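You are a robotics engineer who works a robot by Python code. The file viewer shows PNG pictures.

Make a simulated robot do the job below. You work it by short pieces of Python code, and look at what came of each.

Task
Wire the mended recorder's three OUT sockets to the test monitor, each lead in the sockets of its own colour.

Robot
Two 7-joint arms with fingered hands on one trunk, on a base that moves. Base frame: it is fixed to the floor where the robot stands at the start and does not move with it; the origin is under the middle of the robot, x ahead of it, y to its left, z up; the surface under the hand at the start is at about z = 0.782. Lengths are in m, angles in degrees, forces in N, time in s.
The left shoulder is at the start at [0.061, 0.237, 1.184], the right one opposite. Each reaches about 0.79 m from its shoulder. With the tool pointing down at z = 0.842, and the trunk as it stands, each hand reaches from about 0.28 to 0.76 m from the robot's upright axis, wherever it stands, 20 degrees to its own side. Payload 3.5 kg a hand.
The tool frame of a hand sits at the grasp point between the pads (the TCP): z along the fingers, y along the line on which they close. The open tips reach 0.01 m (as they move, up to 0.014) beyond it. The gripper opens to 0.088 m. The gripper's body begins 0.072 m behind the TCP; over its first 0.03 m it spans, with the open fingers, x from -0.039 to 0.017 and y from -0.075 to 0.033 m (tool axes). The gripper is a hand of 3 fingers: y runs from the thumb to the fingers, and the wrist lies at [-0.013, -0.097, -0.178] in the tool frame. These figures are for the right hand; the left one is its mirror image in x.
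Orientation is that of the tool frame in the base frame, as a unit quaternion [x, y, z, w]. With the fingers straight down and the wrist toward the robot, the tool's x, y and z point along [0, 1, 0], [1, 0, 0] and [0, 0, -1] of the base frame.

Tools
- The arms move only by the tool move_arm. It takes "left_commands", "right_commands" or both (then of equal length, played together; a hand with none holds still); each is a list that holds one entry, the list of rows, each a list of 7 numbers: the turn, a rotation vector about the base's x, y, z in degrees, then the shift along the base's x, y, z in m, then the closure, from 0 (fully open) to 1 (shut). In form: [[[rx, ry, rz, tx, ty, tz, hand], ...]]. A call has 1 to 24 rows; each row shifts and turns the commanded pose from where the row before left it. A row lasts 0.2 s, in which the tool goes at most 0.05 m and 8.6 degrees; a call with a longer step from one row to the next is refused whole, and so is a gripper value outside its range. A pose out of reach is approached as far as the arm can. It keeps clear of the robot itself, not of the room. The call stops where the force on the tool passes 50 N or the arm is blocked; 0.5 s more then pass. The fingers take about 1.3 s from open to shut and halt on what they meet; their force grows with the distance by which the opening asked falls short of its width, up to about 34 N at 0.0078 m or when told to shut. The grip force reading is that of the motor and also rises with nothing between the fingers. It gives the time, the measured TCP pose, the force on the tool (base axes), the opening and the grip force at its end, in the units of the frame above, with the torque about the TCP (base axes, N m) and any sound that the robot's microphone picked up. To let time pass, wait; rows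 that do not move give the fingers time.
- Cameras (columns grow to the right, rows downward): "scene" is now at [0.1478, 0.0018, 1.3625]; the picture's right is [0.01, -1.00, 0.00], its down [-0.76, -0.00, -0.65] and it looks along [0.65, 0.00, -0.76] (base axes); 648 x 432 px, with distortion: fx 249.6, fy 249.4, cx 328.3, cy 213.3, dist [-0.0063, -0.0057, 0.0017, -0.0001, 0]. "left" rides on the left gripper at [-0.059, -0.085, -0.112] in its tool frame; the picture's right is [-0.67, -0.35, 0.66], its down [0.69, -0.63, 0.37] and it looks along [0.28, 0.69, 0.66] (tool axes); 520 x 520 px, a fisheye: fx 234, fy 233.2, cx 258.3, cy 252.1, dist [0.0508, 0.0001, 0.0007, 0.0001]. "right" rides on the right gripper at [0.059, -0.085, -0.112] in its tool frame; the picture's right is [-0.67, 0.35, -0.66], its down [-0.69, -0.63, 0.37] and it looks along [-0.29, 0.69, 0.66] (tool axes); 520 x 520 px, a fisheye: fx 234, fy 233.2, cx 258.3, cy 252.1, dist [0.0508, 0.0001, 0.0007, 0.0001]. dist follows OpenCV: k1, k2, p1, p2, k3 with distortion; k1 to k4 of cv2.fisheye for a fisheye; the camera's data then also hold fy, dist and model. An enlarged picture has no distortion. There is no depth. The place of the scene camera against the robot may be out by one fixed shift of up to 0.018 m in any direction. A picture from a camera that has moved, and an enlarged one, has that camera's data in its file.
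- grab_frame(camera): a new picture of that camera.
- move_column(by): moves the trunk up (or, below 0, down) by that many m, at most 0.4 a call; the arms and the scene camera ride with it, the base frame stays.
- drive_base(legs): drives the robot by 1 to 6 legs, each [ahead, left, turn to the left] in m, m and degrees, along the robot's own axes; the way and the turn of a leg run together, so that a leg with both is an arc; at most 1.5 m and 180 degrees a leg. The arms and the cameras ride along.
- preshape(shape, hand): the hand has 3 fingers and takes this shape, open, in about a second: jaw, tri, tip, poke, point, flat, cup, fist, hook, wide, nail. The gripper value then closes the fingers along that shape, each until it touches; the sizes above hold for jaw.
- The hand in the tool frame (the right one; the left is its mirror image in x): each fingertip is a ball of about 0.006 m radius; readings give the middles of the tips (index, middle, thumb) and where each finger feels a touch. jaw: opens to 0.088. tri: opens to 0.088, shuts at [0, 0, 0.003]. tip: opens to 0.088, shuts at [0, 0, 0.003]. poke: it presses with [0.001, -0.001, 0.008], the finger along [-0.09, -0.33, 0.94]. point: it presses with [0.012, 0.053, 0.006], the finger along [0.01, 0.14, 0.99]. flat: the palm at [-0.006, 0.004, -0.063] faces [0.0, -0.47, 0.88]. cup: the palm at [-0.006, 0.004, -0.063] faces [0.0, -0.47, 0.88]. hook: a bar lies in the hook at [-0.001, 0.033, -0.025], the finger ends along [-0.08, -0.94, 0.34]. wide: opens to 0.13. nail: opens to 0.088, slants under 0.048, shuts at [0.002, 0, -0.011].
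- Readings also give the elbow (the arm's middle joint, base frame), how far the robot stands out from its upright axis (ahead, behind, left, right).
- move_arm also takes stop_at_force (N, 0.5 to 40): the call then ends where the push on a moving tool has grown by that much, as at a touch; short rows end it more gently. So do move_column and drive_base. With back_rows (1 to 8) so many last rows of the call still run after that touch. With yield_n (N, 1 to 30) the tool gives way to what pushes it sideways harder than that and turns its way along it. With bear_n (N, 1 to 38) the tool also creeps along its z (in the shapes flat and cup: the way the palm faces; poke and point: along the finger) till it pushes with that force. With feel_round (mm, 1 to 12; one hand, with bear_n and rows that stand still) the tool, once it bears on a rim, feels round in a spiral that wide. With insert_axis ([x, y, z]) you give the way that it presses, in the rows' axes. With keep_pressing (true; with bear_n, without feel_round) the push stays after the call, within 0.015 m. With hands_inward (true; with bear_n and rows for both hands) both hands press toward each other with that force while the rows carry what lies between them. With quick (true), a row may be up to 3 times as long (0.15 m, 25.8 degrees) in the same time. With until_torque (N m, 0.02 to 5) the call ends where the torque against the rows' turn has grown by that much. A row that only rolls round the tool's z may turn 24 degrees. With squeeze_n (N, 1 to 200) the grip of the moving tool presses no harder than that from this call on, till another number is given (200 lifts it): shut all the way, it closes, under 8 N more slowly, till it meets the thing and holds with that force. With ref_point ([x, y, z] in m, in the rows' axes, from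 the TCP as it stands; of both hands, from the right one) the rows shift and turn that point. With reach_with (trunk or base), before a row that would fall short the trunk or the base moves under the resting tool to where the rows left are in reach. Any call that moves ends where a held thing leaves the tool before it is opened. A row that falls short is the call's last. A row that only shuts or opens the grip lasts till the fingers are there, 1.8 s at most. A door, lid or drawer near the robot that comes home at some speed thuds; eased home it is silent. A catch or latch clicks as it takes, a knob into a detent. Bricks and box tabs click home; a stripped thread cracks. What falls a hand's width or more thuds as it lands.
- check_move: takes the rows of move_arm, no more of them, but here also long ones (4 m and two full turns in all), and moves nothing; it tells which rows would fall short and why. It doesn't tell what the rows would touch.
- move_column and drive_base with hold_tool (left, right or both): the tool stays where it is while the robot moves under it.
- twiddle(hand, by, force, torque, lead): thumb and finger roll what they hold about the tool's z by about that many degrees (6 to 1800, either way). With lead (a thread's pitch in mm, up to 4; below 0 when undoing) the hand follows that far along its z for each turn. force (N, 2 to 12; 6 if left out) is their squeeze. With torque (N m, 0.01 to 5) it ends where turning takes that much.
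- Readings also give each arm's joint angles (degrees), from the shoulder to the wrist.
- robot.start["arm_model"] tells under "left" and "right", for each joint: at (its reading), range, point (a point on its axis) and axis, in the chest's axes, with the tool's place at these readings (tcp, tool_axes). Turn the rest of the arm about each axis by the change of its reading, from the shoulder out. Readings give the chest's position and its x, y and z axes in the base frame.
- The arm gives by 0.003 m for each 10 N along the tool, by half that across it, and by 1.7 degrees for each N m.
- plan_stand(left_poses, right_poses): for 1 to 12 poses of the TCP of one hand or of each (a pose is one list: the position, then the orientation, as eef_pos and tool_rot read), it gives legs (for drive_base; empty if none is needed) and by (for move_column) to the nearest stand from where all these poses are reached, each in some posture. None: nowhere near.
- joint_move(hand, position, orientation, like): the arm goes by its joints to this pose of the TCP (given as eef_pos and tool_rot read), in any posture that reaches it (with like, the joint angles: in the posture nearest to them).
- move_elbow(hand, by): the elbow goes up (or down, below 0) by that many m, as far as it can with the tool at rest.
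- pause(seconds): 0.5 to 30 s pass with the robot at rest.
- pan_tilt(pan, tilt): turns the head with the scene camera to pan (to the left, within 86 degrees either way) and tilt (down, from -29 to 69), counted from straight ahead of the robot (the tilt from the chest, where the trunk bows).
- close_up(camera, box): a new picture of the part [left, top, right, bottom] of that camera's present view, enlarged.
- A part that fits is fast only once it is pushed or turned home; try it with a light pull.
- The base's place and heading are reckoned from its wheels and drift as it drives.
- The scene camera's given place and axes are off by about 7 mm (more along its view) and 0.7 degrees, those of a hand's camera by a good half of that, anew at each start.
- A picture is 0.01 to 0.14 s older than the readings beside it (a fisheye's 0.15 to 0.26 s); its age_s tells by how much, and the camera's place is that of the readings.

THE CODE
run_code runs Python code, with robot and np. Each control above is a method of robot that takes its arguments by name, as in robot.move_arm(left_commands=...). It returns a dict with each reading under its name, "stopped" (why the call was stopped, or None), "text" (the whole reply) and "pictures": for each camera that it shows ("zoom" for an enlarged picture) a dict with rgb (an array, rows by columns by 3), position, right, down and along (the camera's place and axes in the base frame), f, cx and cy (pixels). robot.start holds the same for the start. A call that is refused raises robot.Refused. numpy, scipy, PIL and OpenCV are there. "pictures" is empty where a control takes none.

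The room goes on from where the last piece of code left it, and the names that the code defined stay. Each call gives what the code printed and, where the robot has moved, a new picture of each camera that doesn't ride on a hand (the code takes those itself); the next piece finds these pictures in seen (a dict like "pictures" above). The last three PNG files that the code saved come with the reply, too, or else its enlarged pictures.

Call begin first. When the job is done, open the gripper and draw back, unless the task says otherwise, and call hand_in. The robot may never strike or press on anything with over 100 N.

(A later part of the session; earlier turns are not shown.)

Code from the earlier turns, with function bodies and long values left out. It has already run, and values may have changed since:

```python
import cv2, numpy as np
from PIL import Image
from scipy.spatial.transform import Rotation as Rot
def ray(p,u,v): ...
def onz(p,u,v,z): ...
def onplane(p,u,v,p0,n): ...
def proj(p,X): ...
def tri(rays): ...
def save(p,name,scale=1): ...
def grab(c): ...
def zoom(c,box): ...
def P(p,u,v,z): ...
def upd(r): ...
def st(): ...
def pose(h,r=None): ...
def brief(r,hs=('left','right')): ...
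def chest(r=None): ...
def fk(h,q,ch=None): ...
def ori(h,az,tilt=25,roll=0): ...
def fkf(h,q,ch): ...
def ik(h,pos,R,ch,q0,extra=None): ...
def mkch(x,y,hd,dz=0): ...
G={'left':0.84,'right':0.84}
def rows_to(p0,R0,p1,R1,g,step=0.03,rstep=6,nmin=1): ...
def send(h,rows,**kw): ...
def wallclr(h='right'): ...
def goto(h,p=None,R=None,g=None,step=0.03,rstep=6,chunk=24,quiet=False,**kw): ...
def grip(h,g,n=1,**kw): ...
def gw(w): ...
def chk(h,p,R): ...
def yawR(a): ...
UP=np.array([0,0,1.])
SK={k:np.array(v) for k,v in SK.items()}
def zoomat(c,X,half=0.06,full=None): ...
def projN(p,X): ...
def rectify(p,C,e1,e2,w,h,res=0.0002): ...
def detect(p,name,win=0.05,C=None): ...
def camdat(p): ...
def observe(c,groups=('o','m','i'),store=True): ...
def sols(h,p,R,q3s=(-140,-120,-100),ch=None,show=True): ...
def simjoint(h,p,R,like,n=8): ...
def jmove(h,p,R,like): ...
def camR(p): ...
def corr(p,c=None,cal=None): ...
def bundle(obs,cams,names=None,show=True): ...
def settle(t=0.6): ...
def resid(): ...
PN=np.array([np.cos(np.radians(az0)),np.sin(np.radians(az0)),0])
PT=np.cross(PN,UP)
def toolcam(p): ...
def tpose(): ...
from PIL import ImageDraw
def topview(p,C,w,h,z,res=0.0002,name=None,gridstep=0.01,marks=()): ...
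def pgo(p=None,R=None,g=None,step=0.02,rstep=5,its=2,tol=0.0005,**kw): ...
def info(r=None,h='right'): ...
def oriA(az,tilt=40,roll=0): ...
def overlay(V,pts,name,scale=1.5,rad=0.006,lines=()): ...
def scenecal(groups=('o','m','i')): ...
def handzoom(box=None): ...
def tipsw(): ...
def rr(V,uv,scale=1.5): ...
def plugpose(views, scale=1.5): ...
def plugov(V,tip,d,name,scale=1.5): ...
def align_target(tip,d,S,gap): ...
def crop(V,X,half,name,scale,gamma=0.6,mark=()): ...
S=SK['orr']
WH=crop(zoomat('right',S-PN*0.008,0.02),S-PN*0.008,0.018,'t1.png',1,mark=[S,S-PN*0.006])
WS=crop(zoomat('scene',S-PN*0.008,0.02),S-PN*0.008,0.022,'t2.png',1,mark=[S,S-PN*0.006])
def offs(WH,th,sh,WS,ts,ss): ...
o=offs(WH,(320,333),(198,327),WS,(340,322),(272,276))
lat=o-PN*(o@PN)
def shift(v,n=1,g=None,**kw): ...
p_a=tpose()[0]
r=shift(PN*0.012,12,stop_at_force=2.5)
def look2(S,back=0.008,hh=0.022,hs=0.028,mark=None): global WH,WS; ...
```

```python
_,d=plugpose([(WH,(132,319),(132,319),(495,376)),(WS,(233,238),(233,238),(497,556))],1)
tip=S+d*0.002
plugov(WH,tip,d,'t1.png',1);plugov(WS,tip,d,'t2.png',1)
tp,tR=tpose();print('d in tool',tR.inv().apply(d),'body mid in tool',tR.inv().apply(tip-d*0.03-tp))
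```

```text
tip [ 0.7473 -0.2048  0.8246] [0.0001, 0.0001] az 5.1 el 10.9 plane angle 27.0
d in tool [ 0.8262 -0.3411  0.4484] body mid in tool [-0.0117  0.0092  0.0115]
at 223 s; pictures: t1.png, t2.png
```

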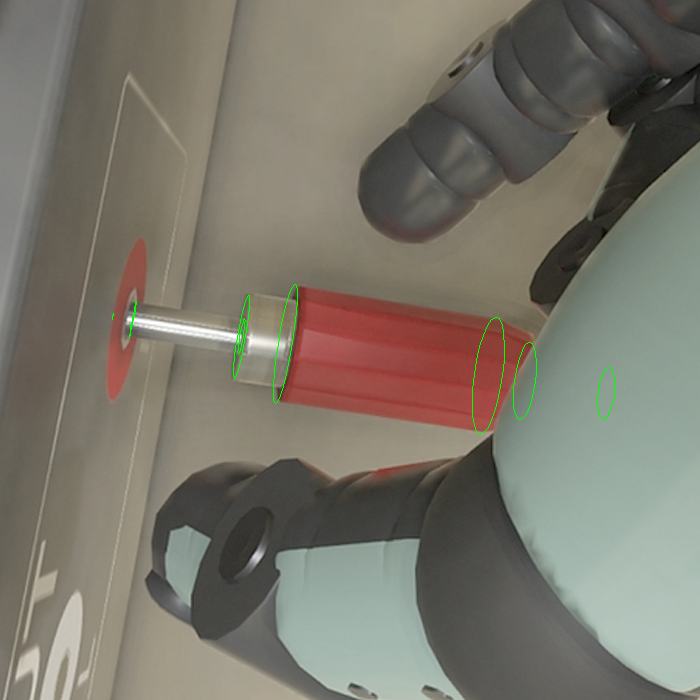

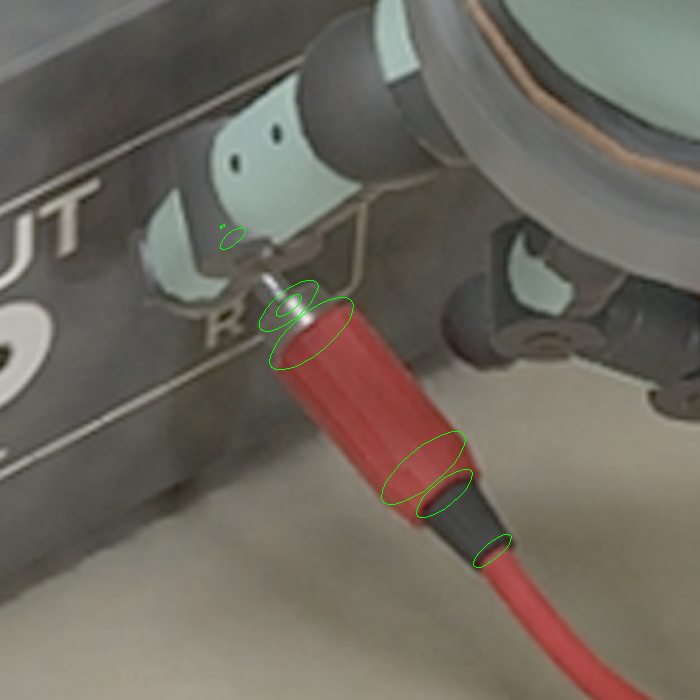

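```python
def oriD(d,tilt,roll,opt='a'):
    az=np.degrees(np.arctan2(d[1],d[0]));h_=np.array([d[0],d[1],0]);h_/=np.linalg.norm(h_)
    R=oriA(az,tilt,roll) if opt=='a' else ori('right',az,tilt,roll)
    return Rot.from_rotvec(np.cross(h_,UP)*np.arcsin(d[2]))*R
tip=S+d*0.0015
Rg=oriD(d,36,28);gp=tip-d*0.031
pt_=gp-Rg.apply([0.0003,0,0.0022])
chk('right',pt_,Rg)
pgo(pt_,Rg,g=gw(0.034),step=0.005,rstep=4,its=3,tol=0.0007)
grip('right',gw(0.024));settle()
print(tipsw(),gp)
look2(S,0.022,0.035,0.04,mark=[S,gp])
```

```text
right hand would fall short: row 3 (row 3: joint 5 at its end (1 is at the shoulder); short by 0.004 m and 4.0 degrees; another posture of the arm reaches the last pose; with reach_with the robot looks for a place from which the rows are in reach)
right fingertips at the last pose, as now bent (base frame): [[0.723, -0.224, 0.808], [0.684, -0.221, 0.841], [0.715, -0.187, 0.829]]
at [ 0.7174 -0.2082  0.8235] err mm [0.6 0.1 3.3] 3.82 F [-0.05, -0.16, -0.02] w 0.0331 g 0.1 elb [0.3976, -0.3203, 1.158] q [69.2, 69.2, -98.0, 96.6, -163.7, 49.7, -4.6]
[[ 0.7213 -0.2228  0.8129]
 [ 0.6859 -0.22    0.8447]
 [ 0.7161 -0.1905  0.8313]] [ 0.7184 -0.2074  0.8191]
at 229 s; pictures: scene, t1.png, t2.png
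```

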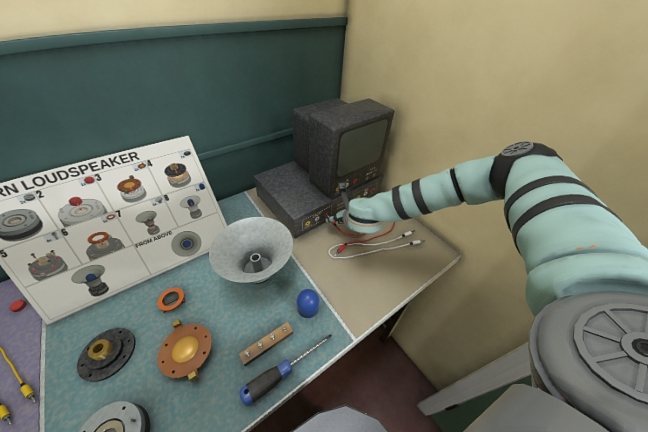

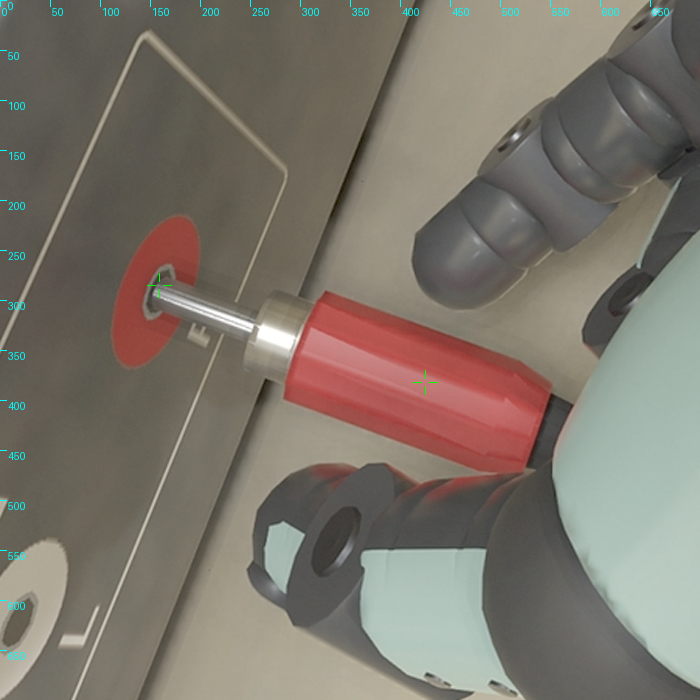

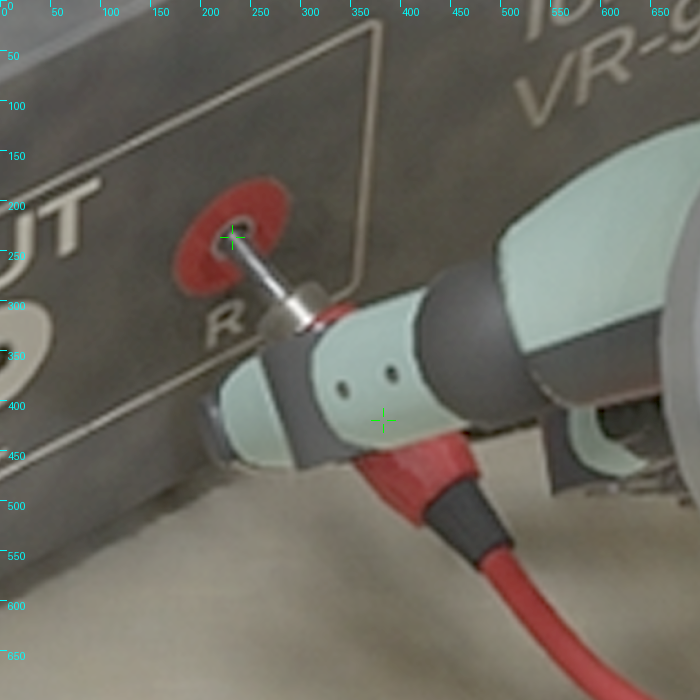

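```python
Rg=oriD(d,31,36);pt_=gp-Rg.apply([0.0003,0,0.0020])
chk('right',pt_,Rg)
pgo(pt_,Rg,g=gw(0.028),step=0.005,rstep=3,its=3,tol=0.0007)
T=tipsw();print(T,gp,(T[0]+T[2])/2-gp)
look2(S,0.022,0.035,0.04,mark=[S,gp])
```

```text
every row is in reach
right fingertips at the last pose, as now bent (base frame): [[0.722, -0.221, 0.809], [0.688, -0.226, 0.841], [0.715, -0.192, 0.831]]
at [ 0.7172 -0.2082  0.8198] err mm [ 0.2  0.3 -0.3] 0.19 F [0.21, -0.35, 0.12] w 0.0279 g 0.1 elb [0.3924, -0.3296, 1.1606] q [68.5, 71.1, -98.2, 93.1, -151.9, 34.5, -9.9]
[[ 0.7228 -0.223   0.8068]
 [ 0.6879 -0.2254  0.8403]
 [ 0.7148 -0.1899  0.8309]] [ 0.7184 -0.2074  0.8191] [ 0.0004  0.0009 -0.0002]
at 231 s; pictures: scene, t1.png, t2.png
```

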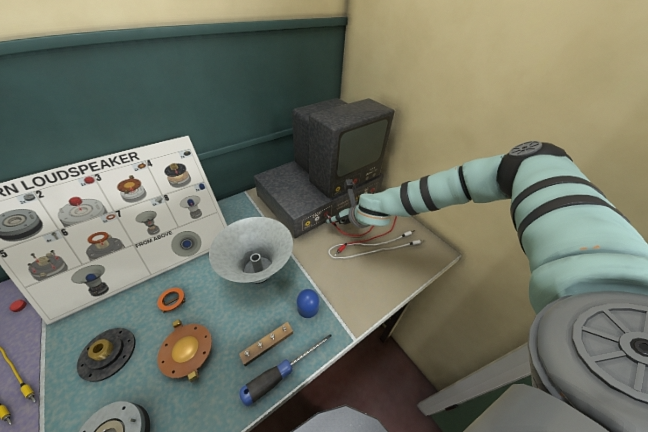

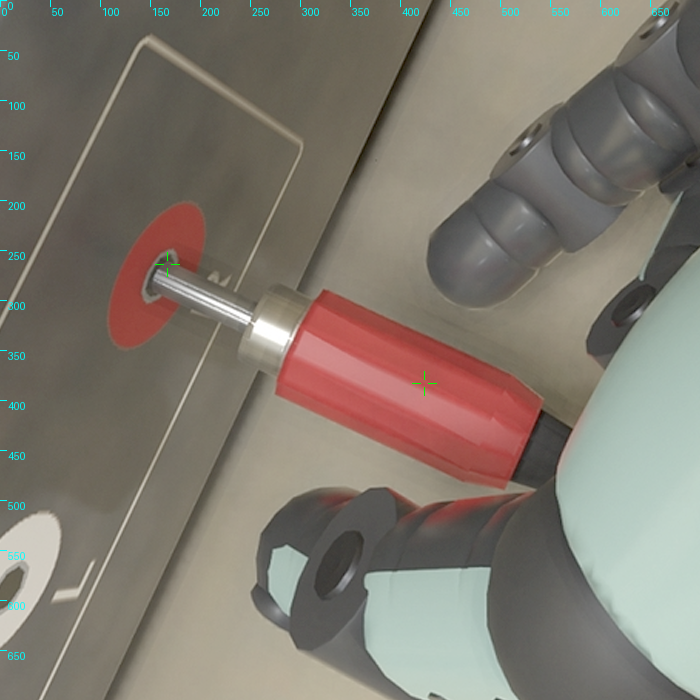

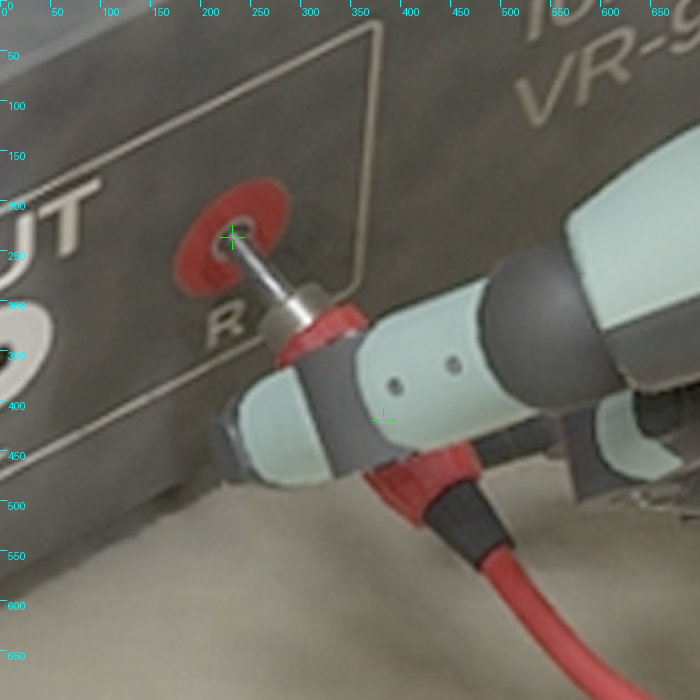

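```python
grip('right',gw(0.019),squeeze_n=5);
r=grip('right',1.0,squeeze_n=12);settle(1.5);info()
look2(S,0.022,0.035,0.04,mark=[S,gp])
```

```text
right_eef_pos: [0.7158, -0.2077, 0.8185]
right_tool_rot: [0.891, -0.012, 0.325, -0.317]
right_wrist_force: [-0.7, -0.1, -0.3]
right_mean force: [-0.54, 0.61, -0.1]
right_moment: [0.03, -0.01, 0.0]
right_width: 0.0036
right_grip_force: 8.7
right_fingertips: [[0.0019, 0.0026, 0.0028], [-0.0064, -0.0018, -0.0483], [-0.0013, -0.005, 0.0015]]
right_touch: [[0.0038, 0.0032, -0.0053], [-0.0047, 0.0014, -0.0263], [0.0022, -0.0046, -0.0083]]
right_joint angles: [68.4, 71.2, -98.2, 93.2, -152.0, 34.5, -9.8]
right_elbow: [0.3924, -0.3296, 1.1606]
at 236 s; pictures: scene, t1.png, t2.png
```

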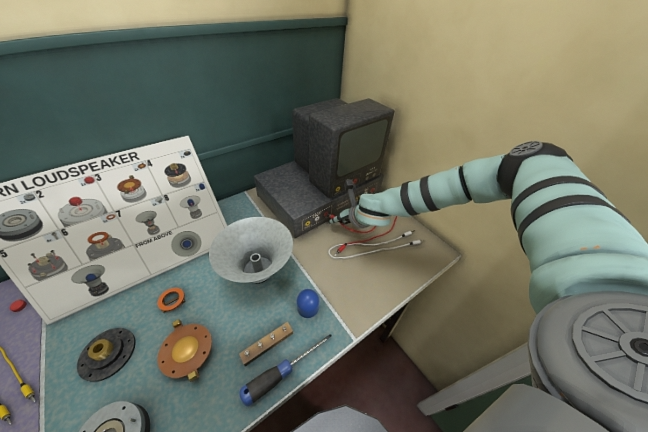

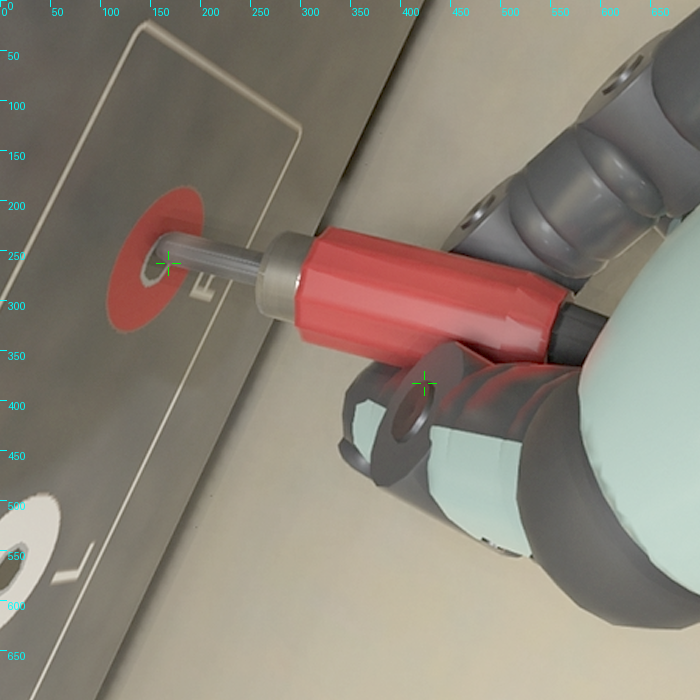

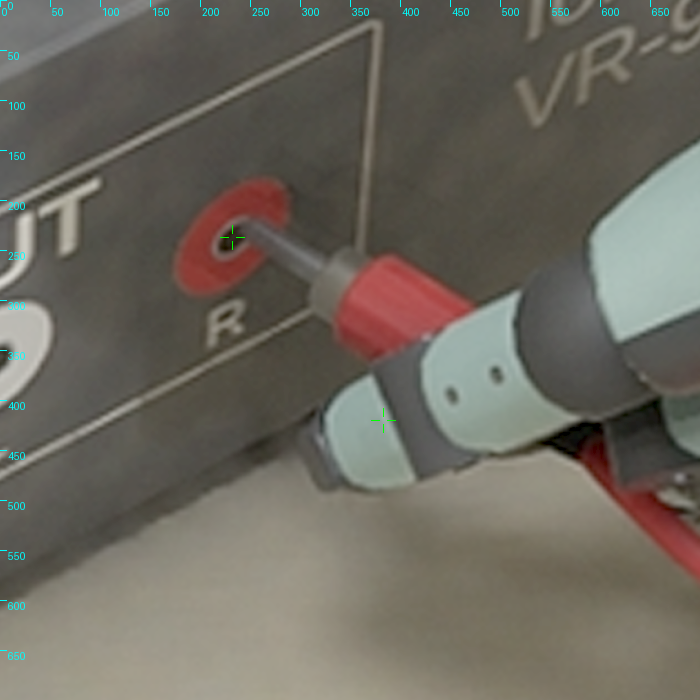

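```python
shift(-PN*0.004,2);settle(1.5);info()
look2(S,0.025,0.035,0.04,mark=[S])
```

```text
right_eef_pos: [0.7129, -0.2087, 0.8189]
right_tool_rot: [0.891, -0.013, 0.326, -0.317]
right_wrist_force: [-0.4, 0.9, 0.0]
right_mean force: [-0.01, 0.16, -0.2]
right_moment: [-0.03, 0.0, 0.01]
right_width: 0.0
right_grip_force: 9.6
right_fingertips: [[0.0019, 0.0021, 0.0024], [-0.0064, -0.0018, -0.0483], [-0.0003, -0.0019, 0.0012]]
right_touch: [[0.0027, 0.006, -0.0115], -, [0.002, -0.0045, -0.0156]]
right_joint angles: [68.0, 71.8, -97.9, 94.1, -152.9, 34.8, -9.4]
right_elbow: [0.3877, -0.333, 1.1606]
at 238 s; pictures: scene, t1.png, t2.png
```

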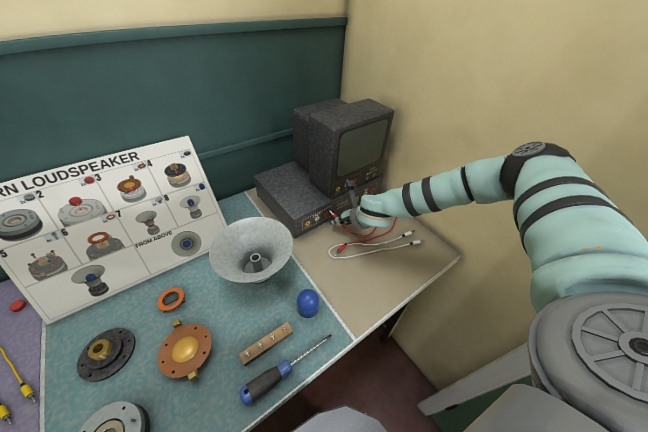

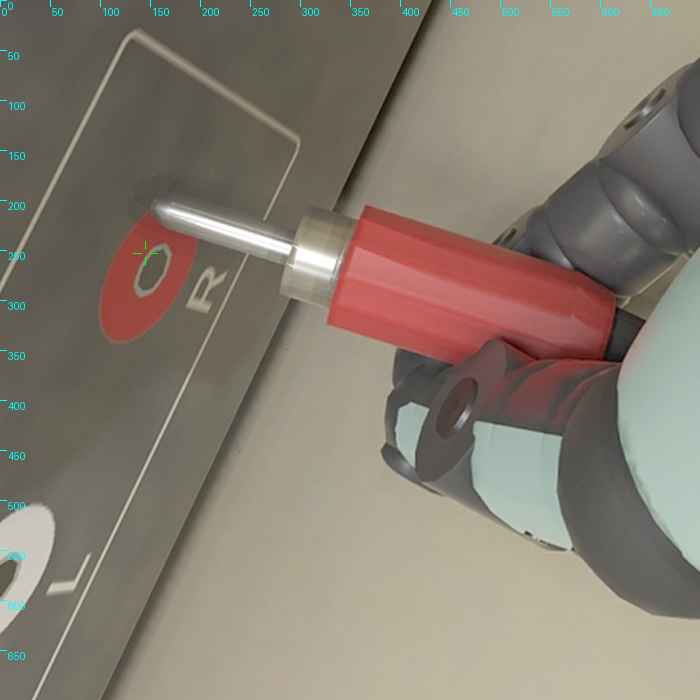

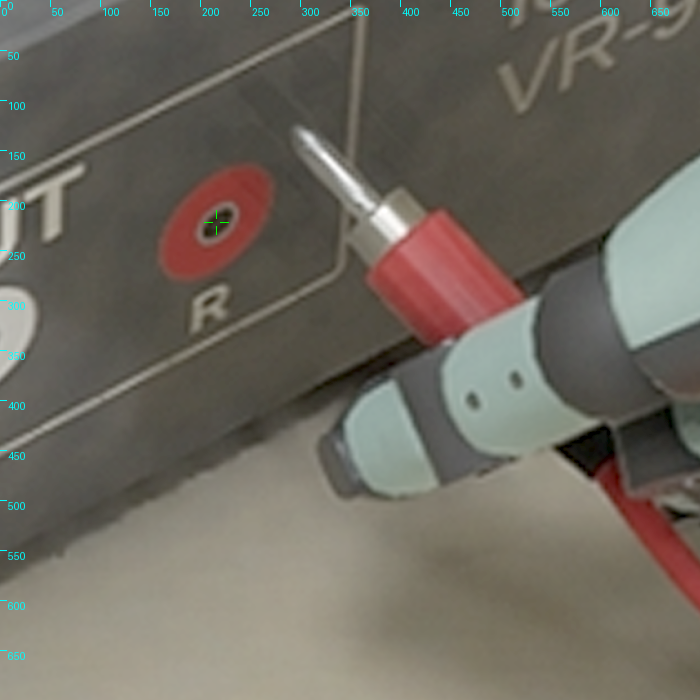

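```python
tip,d=plugpose([(WH,(151,207),(151,207),(606,325)),(WS,(293,126),(293,126),(603,476))],1)
tp,tR=tpose();print('tip in tool',tR.inv().apply(tip-tp),'d',tR.inv().apply(d),'mid',tR.inv().apply(tip-d*0.03-tp))
settle(4);info()
VH=zoomat('right',S-PN*0.025,0.0385);WH=crop(VH,S-PN*0.025,0.035,None,1);plugov(WH,tip,d,'t1.png',1)
WS=crop(zoomat('scene',S-PN*0.04,0.07),S-PN*0.04,0.06,None,1);plugov(WS,tip,d,'t2.png',1)
```

```text
tip [ 0.7403 -0.2104  0.8431] [0.0006, 0.0006] az 16.3 el 25.4 plane angle 30.0
tip in tool [ 0.037  -0.0075  0.0025] d [ 0.8694 -0.2879  0.4015] mid [ 0.011   0.0011 -0.0095]
right_eef_pos: [0.7129, -0.2087, 0.819]
right_tool_rot: [0.891, -0.013, 0.326, -0.317]
right_wrist_force: [-0.1, 0.1, -0.3]
right_mean force: [-0.06, 0.14, -0.08]
right_moment: [0.0, -0.02, 0.02]
right_width: 0.0001
right_grip_force: 11.9
right_fingertips: [[0.002, 0.0001, 0.0011], [-0.0064, -0.0018, -0.0483], [-0.0045, 0.0008, -0.0002]]
right_touch: [[0.0034, 0.0061, -0.0149], [-0.009, 0.0054, -0.0246], [0.0001, -0.0038, -0.0176]]
right_joint angles: [68.0, 71.8, -97.9, 94.1, -152.9, 34.8, -9.4]
right_elbow: [0.3877, -0.333, 1.1606]
at 242 s; pictures: scene, t1.png, t2.png
```

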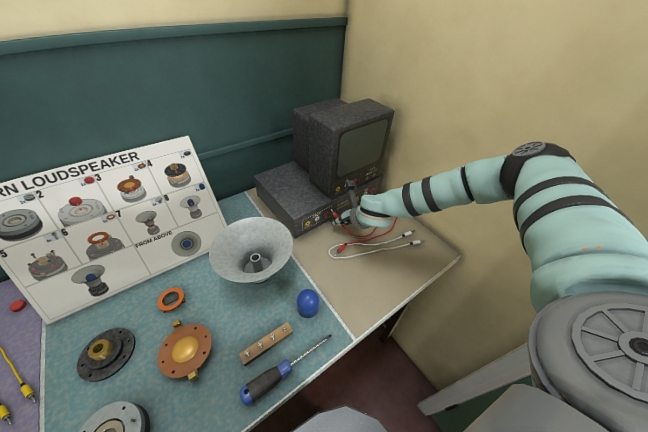

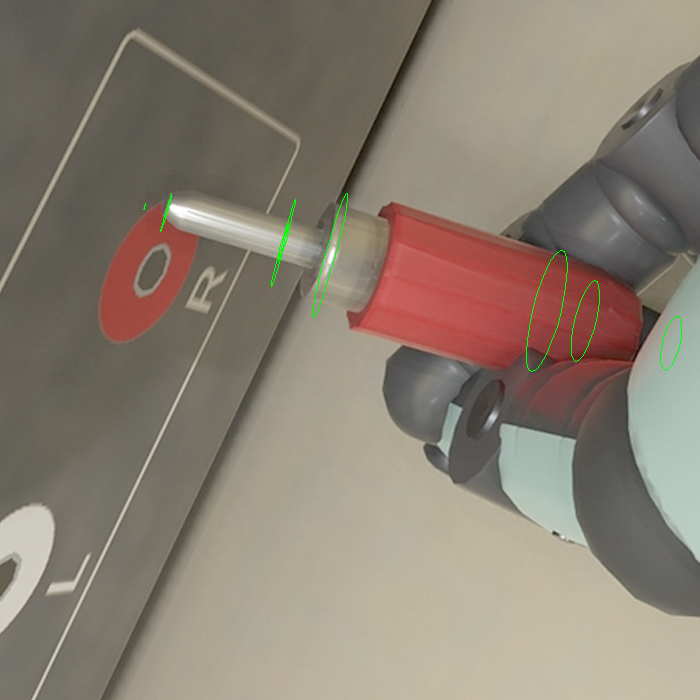

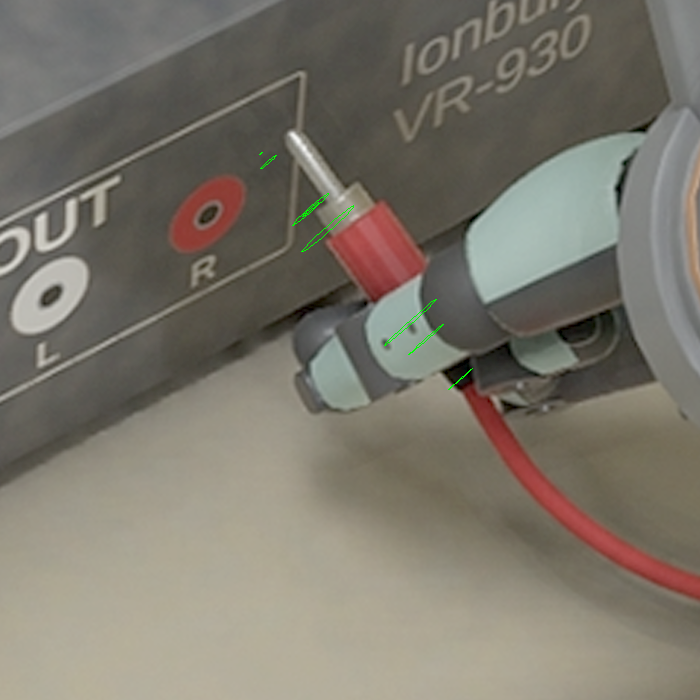

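```python
send('right',[[0,0,0,-0.005,0.003,0,1]]*2,squeeze_n=4)
Rg=oriA(15,25,20)
tp,tR=tpose()
chk('right',[0.69,-0.19,0.812],Rg)
pgo([0.69,-0.19,0.812],Rg,step=0.006,rstep=3,its=1)
r=shift([0,0,-0.016],8,stop_at_force=3);print(r['stopped']);settle();info()
VS=zoomat('scene',tpose()[0],0.08);save(VS,'t1.png',1.5)
send('right',[[0,0,0,0,0,0,gw(0.012)],[0,0,0,0,0,0,gw(0.02)],[0,0,0,0,0,0,gw(0.032)]]);settle();info()
VH=handzoom();save(VH,'t2.png',1.5)
```

```text
every row is in reach
right fingertips at the last pose, as now bent (base frame): [[0.693, -0.19, 0.81], [0.668, -0.209, 0.851], [0.688, -0.189, 0.81]]
at [ 0.689  -0.1917  0.8111] err mm [-1.  -1.7 -0.9] 0.17 F [0.2, 0.17, -0.02] w 0.0 g 3.7 elb [0.4269, -0.3004, 1.1914] q [82.1, 65.5, -112.0, 96.4, -143.8, 52.0, -33.4]
None
right_eef_pos: [0.6886, -0.1908, 0.7968]
right_tool_rot: [0.958, 0.087, 0.189, -0.197]
right_wrist_force: [0.1, 0.5, 0.3]
right_mean force: [0.47, 0.15, -0.08]
right_moment: [0.0, -0.01, 0.01]
right_width: 0.0
right_grip_force: 4.2
right_fingertips: [[0.0021, 0.0009, 0.0017], [-0.0078, -0.0021, -0.0471], [-0.0042, -0.0016, 0.0005]]
right_touch: [[0.0032, 0.005, -0.0161], [-0.0082, 0.0056, -0.0237], [-0.0003, -0.0054, -0.0178]]
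right_joint angles: [79.9, 63.9, -111.6, 94.1, -145.0, 50.8, -32.2]
right_elbow: [0.4275, -0.298, 1.1802]
right_eef_pos: [0.6886, -0.1888, 0.798]
right_tool_rot: [0.958, 0.088, 0.189, -0.195]
right_wrist_force: [-3.8, 4.9, 10.6]
right_mean force: [-2.11, 4.63, 9.42]
right_moment: [-0.11, 0.03, -0.02]
right_width: 0.0309
right_grip_force: 0.1
right_fingertips: [[0.0003, 0.0206, 0.0027], [-0.0086, -0.003, -0.0394], [0.0002, -0.0226, 0.0018]]
right_touch: [[-0.0038, 0.0224, 0.0088], -, -]
right_joint angles: [80.3, 64.0, -111.6, 94.3, -144.8, 51.1, -32.4]
right_elbow: [0.4303, -0.2962, 1.1802]
at 251 s; pictures: scene, t1.png, t2.png
```

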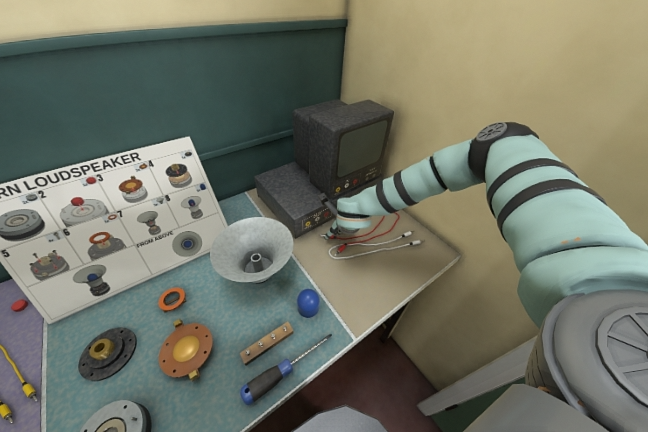

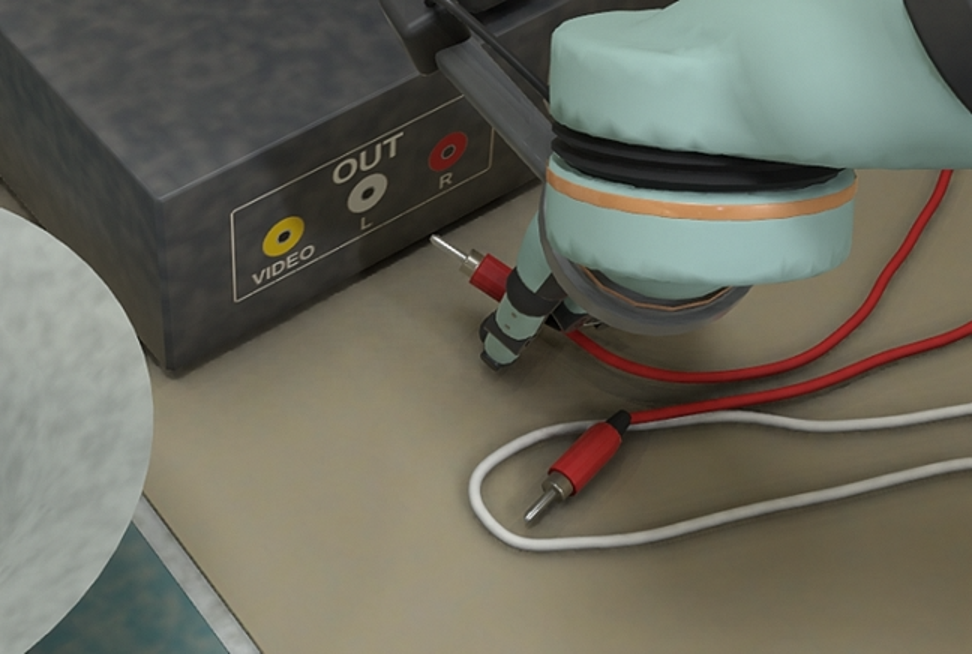

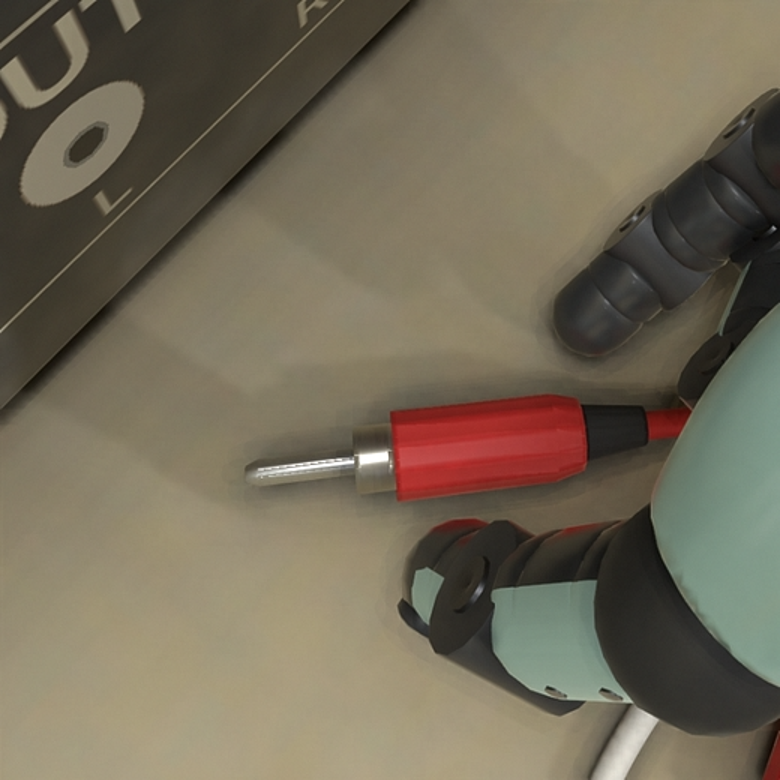

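```python
shift([0,0,0.05],4)
r=upd(robot.preshape(shape='jaw',hand='right'));G['right']=0
grip('right',gw(0.028));settle()
V=zoomat('right',[0.695,-0.185,0.788],0.05);topview(V,[0.695,-0.185],0.10,0.09,0.788,res=0.000125,name='t1.png')
for nm,p,R in [('pick',[.695,-.185,.791],oriA(40,0)),('recR',[.727,-.207,.828],oriA(5.5,3,0)),('monR',[.742,-.317,.90],oriA(5.5,8,-40)),('monV',[.735,-.25,.90],oriA(5.5,8,-10))]:
    print(nm);sols('right',p,R,q3s=(-125,-105))
```

```text
pick
     [  90   49 -125   88   70  -64  149] elb [ 0.482 -0.233  1.192]
     [  90   49 -125   88 -145   64  -66] elb [ 0.482 -0.233  1.192]
     [  78   54 -105   88   67  -75  143] elb [ 0.457 -0.265  1.153]
     [  78   54 -105   88 -156   75  -79] elb [ 0.457 -0.265  1.153]
recR
     [  93   42 -125   70  102  -77  160] elb [ 0.499 -0.196  1.197]
     [  93   42 -125   70 -121   77  -64] elb [ 0.499 -0.196  1.197]
     [  83   47 -105   70 -140   91  -72] elb [ 0.484 -0.226  1.163]
     [  83   47 -105   70   94  -91  162] elb [ 0.484 -0.226  1.163]
monR
     [  91   41 -130   67 -162  107  -67] elb [ 0.499 -0.196  1.18 ]
     [ 74  48 -96  68 162 124 -90] elb [ 0.469 -0.24   1.125]
monV
     [  99   50 -125   79   95  -87  168] elb [ 0.484 -0.221  1.238]
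     [  99   50 -125   79 -136   87  -62] elb [ 0.484 -0.221  1.238]
     [  88   55 -105   79   89 -100  169] elb [ 0.47  -0.251  1.2  ]
     [  88   55 -105   79 -153  100  -73] elb [ 0.47  -0.251  1.2  ]
at 256 s; pictures: scene, t1.png
```

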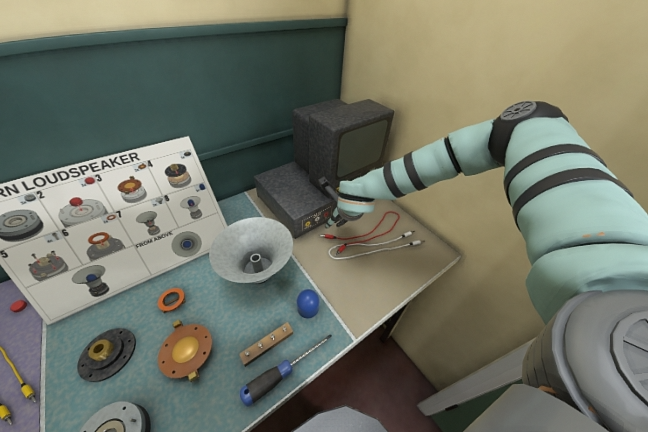

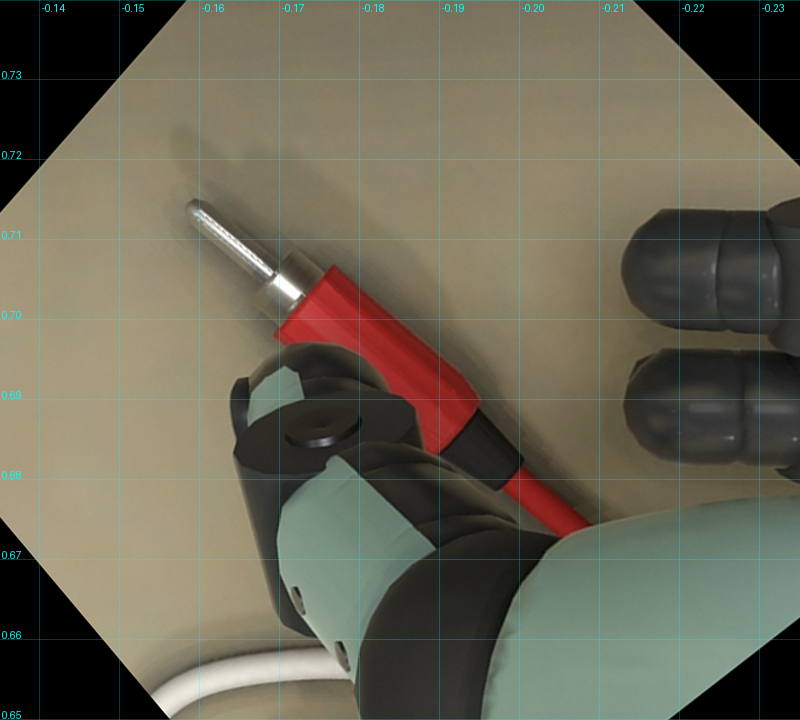

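```python
r=upd(robot.preshape(shape='nail',hand='right'));G['right']=0
grip('right',gw(0.024));settle()
NAILC=np.array([0.0015,0,-0.0107])
ptip=np.array([0.7145,-0.1587,0.788]);pd=np.array([np.cos(np.radians(50.2)),np.sin(np.radians(50.2)),0]);gp=ptip-pd*0.029
Rg=oriA(50.2,28,0)
chk('right',gp+[0,0,0.03]-Rg.apply(NAILC),Rg)
sols('right',gp-Rg.apply(NAILC),Rg,q3s=(-135,-120,-105))
Rg=oriA(50.2,28,8)
sols('right',gp-Rg.apply(NAILC),Rg,q3s=(-135,-120,-105))
print(st()['right_joint angles'])
```

```text
right hand would fall short: row 4, 5, 6 (row 4: joint 5 at its end (1 is at the shoulder); short by 0.003 m and 3.0 degrees; another posture of the arm reaches the last pose; with reach_with the robot looks for a place from which the rows are in reach)
right fingertips at the last pose, as now bent (base frame): [[0.71, -0.193, 0.817], [0.68, -0.197, 0.838], [0.681, -0.17, 0.818]]
     [  73   63 -112   93   18  -43  170] elb [ 0.421 -0.305  1.151]
     [  81   61 -122   90   22  -31  170] elb [ 0.437 -0.292  1.174]
     [  70   65 -105   91   30  -34  153] elb [ 0.412 -0.312  1.147]
[86.1, 68.8, -111.6, 100.1, -140.9, 54.8, -37.3]
at 259 s; pictures: scene
```

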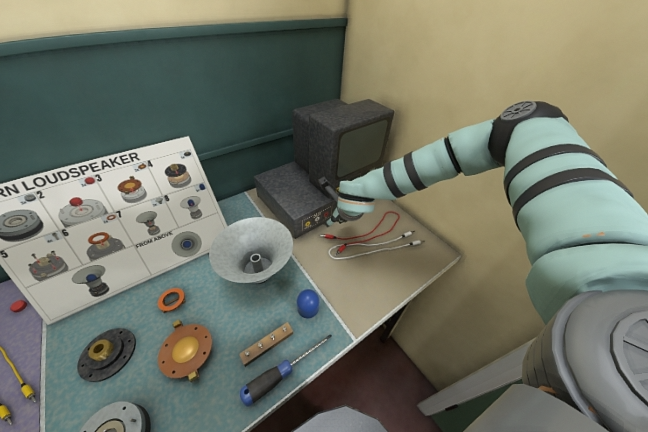

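```python
scenecal()
HC=np.array([0.688,0.037,0.888]);HR=0.095
VS=zoomat('scene',HC,0.13);VH=zoomat('right',HC+[0,-0.05,0],0.16)
def circ(V,C,r_,name,scale=1.5):
    an=np.linspace(0,2*np.pi,73);P_=np.array(C)+r_*np.stack([np.cos(an),np.sin(an),0*an],1)
    overlay(V,[],name,scale,lines=list(zip(P_[:-1],P_[1:])))
circ(VS,HC,HR,'t1.png');circ(VH,HC,HR,'t2.png')
for t in (10,14,18):
    print(t);sols('right',gp-oriA(50.2,t).apply(NAILC),oriA(50.2,t),q3s=(-140,-125))
```

```text
scene ['oy', 'ow', 'orr']
scene cal [-3.2149 -2.7042  2.3841] [-0.1092 -0.1391  0.5912] res 0.1585902526151095
10
     [  94   48 -140   91   42  -44  167] elb [ 0.486 -0.225  1.206]
     [  94   48 -140   91 -161   44  -36] elb [ 0.486 -0.225  1.206]
     [  86   55 -125   91   45  -51  155] elb [ 0.464 -0.26   1.182]
     [  86   55 -125   91 -161   51  -52] elb [ 0.464 -0.26   1.182]
14
     [  92   51 -137   92   36  -44  170] elb [ 0.476 -0.241  1.199]
     [  85   56 -125   92   39  -48  160] elb [ 0.459 -0.267  1.181]
18
     [  87   55 -130   92   31  -45  170] elb [ 0.462 -0.264  1.187]
at 259 s; pictures: t1.png, t2.png
```

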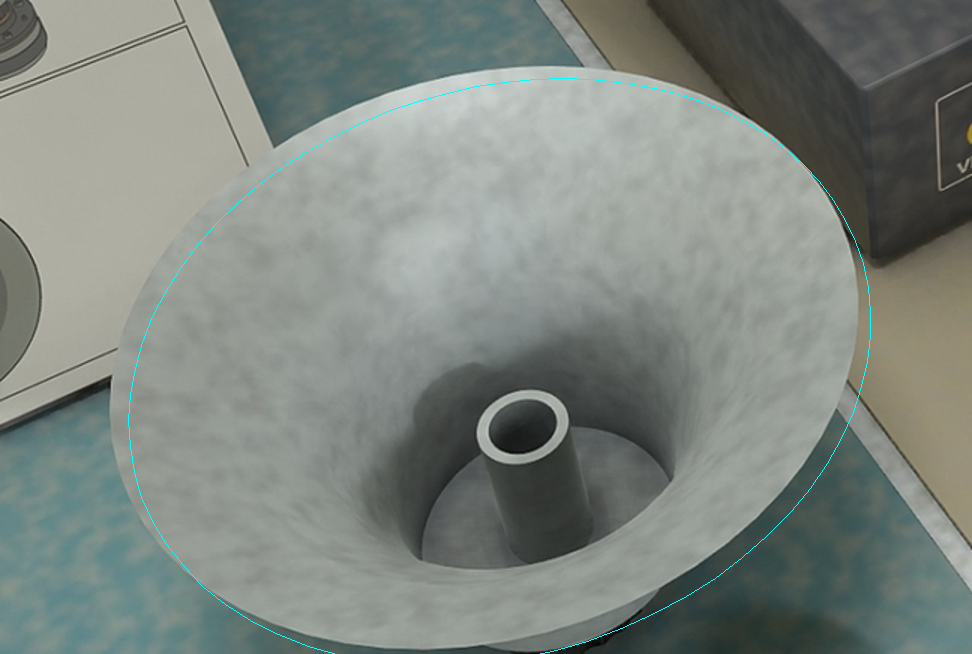

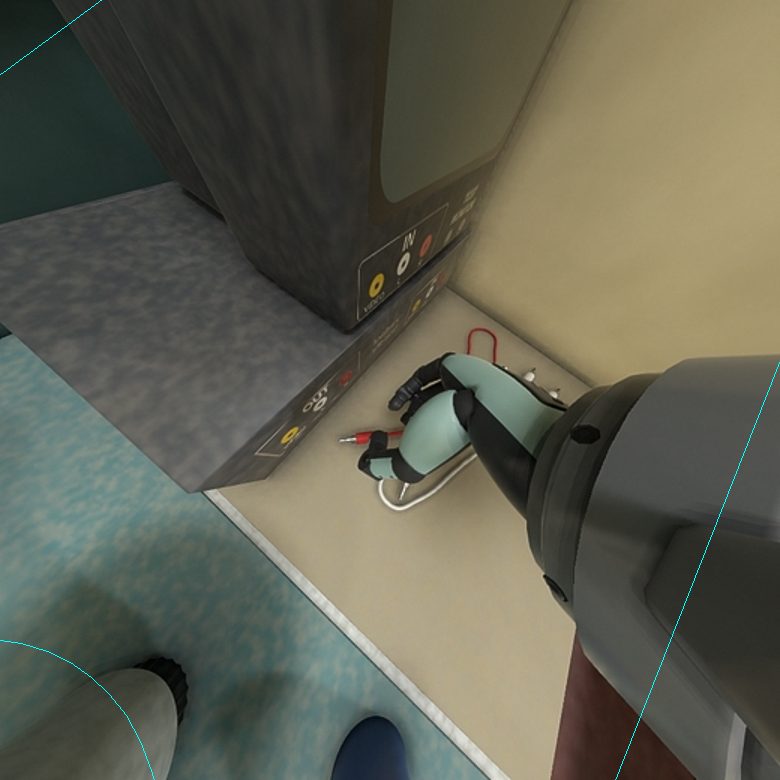

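```python
r=upd(robot.preshape(shape='jaw',hand='right'));G['right']=0
grip('right',gw(0.025))
JAWC=np.array([0,0,0.003])
gp=ptip-pd*0.0265;Rg=oriA(50.2,7,2)
chk('right',gp+[0,0,0.03]-Rg.apply(JAWC),Rg)
pgo(gp+[0,0,0.03]-Rg.apply(JAWC),Rg,step=0.01,rstep=4)
VS=zoomat('scene',[0.67,-0.10,0.88],0.11);save(VS,'t1.png',1.5)
V=zoomat('right',gp,0.05);topview(V,[0.695,-0.185],0.10,0.09,0.788,res=0.000125,name='t2.png')
b=grab('right');save(b,'t3.png',1.5)
```

```text
every row is in reach
right fingertips at the last pose, as now bent (base frame): [[0.715, -0.187, 0.816], [0.706, -0.199, 0.815], [0.684, -0.168, 0.818]]
at [ 0.6955 -0.1785  0.8224] err mm [-1.9  0.9  1.4] 0.47 F [0.16, -0.02, 0.03] w 0.024 g 0.1 elb [0.4588, -0.2648, 1.2225] q [93.7, 58.8, -125.2, 97.0, -150.5, 53.5, -63.5]
at 266 s; pictures: scene, t1.png, t2.png, t3.png
```

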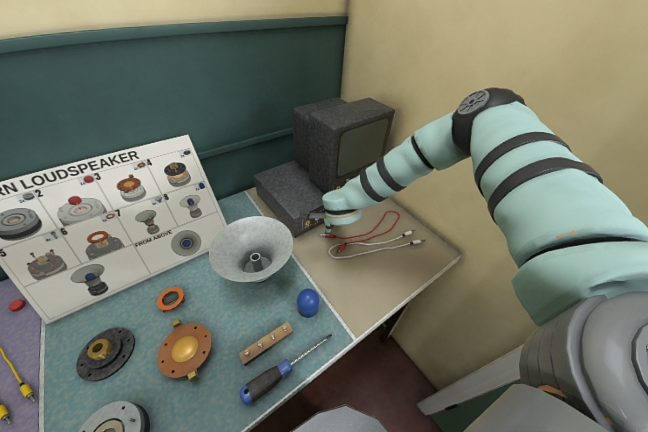

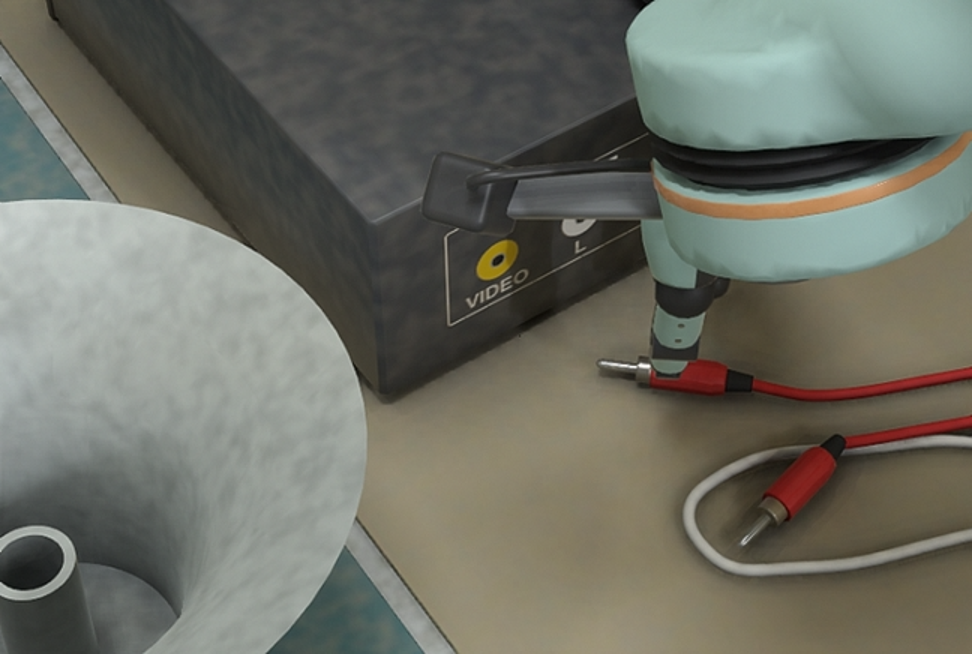

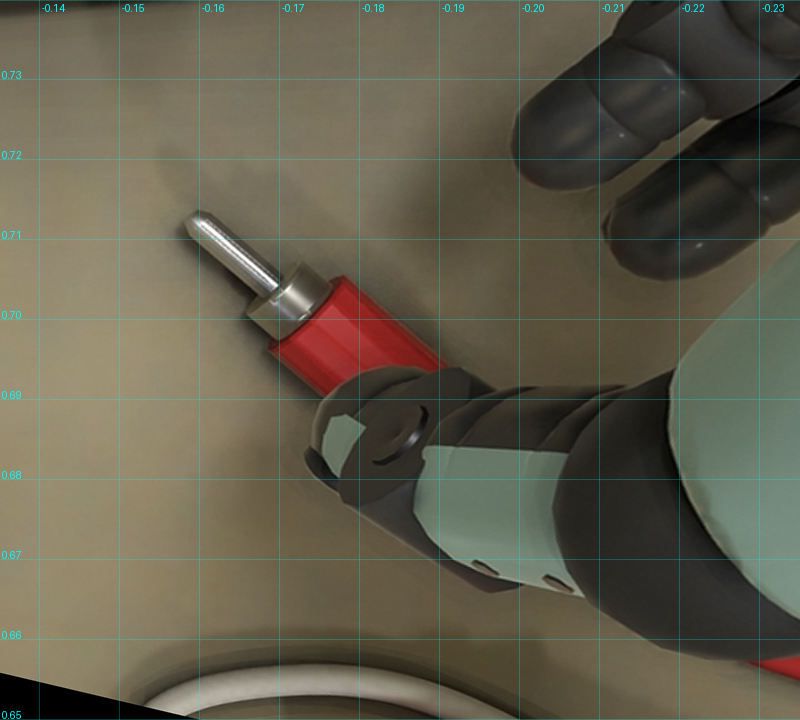

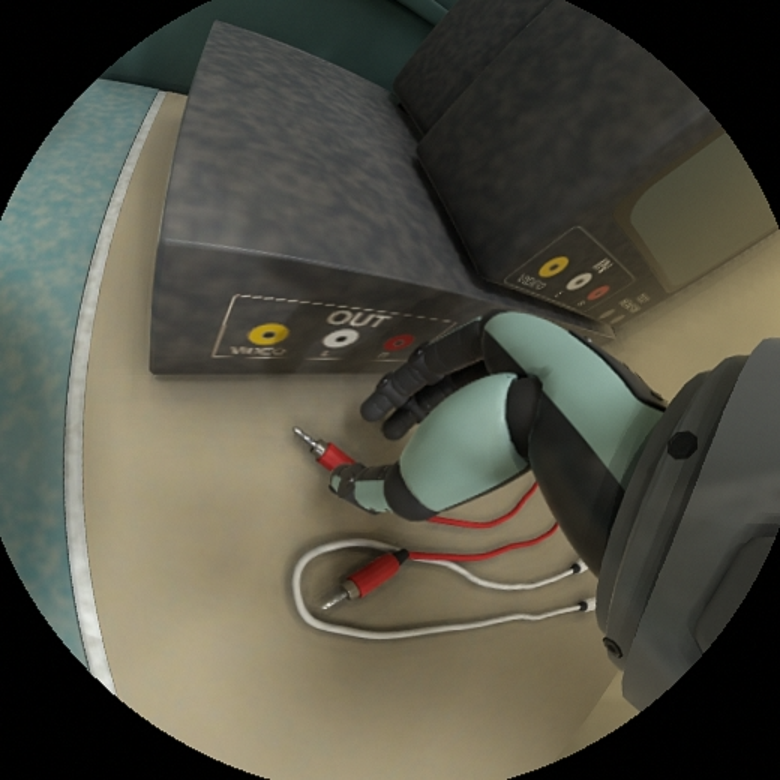

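```python
gp=gp+[-0.0008,0.0002,0]
pgo(gp+[0,0,0.007]-Rg.apply(JAWC),Rg,step=0.006,tol=0.0008)
r=shift([0,0,-0.009],9,stop_at_force=3);print(r['stopped']);settle();info();print(tipsw())
r=grip('right',1.0,squeeze_n=5);settle();info();print(tipsw())
a0=handzoom()
shift([0,0,0.008],2);settle();info();a1=handzoom()
save(np.hstack([a0['rgb'],a1['rgb']]),'t1.png')
```

```text
at [ 0.6953 -0.1781  0.7983] err mm [-1.3  1.1  0.4] 0.16 F [0.14, -0.24, -0.14] w 0.024 g 0.1 elb [0.4615, -0.2646, 1.2011] q [90.0, 56.9, -124.3, 94.3, -153.6, 52.7, -60.8]
stopped in row 9 (right hand): the force on the tool changed by as much as was asked; the commanded pose now lies on the row's line, as far along as the tool got
right_eef_pos: [0.6952, -0.1782, 0.7939]
right_tool_rot: [0.905, 0.421, 0.048, -0.041]
right_wrist_force: [-0.7, -0.8, 2.2]
right_mean force: [-1.45, -0.33, 2.46]
right_moment: [-0.07, 0.0, -0.05]
right_width: 0.0228
right_grip_force: 0.0
right_fingertips: [[0.0054, 0.0177, 0.0037], [-0.0086, 0.0179, 0.003], [0.0004, -0.0184, 0.0036]]
right_touch: [-, [-0.0131, 0.0161, 0.01], -]
right_joint angles: [89.3, 56.3, -124.1, 93.5, -153.8, 52.6, -60.7]
right_elbow: [0.465, -0.2628, 1.198]
[[ 0.7147 -0.1863  0.7916]
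 [ 0.7059 -0.1971  0.7906]
 [ 0.6839 -0.1668  0.7923]]
right_eef_pos: [0.6961, -0.1791, 0.7926]
right_tool_rot: [0.905, 0.42, 0.048, -0.042]
right_wrist_force: [0.9, -0.2, 2.5]
right_mean force: [0.98, -0.45, 2.69]
right_moment: [-0.03, -0.04, 0.0]
right_width: 0.0055
right_grip_force: 4.9
right_fingertips: [[0.0048, 0.0084, 0.0037], [-0.0085, 0.0091, 0.0033], [0.0002, -0.0116, 0.0033]]
right_touch: [[0.0049, 0.0037, 0.0038], [-0.0106, 0.0048, 0.0043], [0.0002, -0.0064, 0.0052]]
right_joint angles: [89.3, 56.4, -124.1, 93.5, -153.8, 52.5, -60.6]
right_elbow: [0.465, -0.2628, 1.198]
[[ 0.7077 -0.1806  0.7919]
 [ 0.6997 -0.1912  0.7907]
 [ 0.6895 -0.1713  0.7924]]
right_eef_pos: [0.6954, -0.1786, 0.8013]
right_tool_rot: [0.905, 0.421, 0.048, -0.041]
right_wrist_force: [0.5, -0.6, -0.1]
right_mean force: [0.44, 0.29, -0.25]
right_moment: [-0.02, -0.01, -0.03]
right_width: 0.0055
right_grip_force: 5.2
right_fingertips: [[0.0055, 0.0071, 0.0039], [-0.0085, 0.0091, 0.0033], [0.0002, -0.0116, 0.0033]]
right_touch: [[0.0052, 0.0033, 0.0041], [-0.0111, 0.005, 0.0036], [0.0004, -0.0068, 0.0055]]
right_joint angles: [90.3, 57.2, -124.2, 94.7, -153.4, 52.9, -61.2]
right_elbow: [0.4631, -0.2655, 1.2033]
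at 275 s; pictures: scene, t1.png
```

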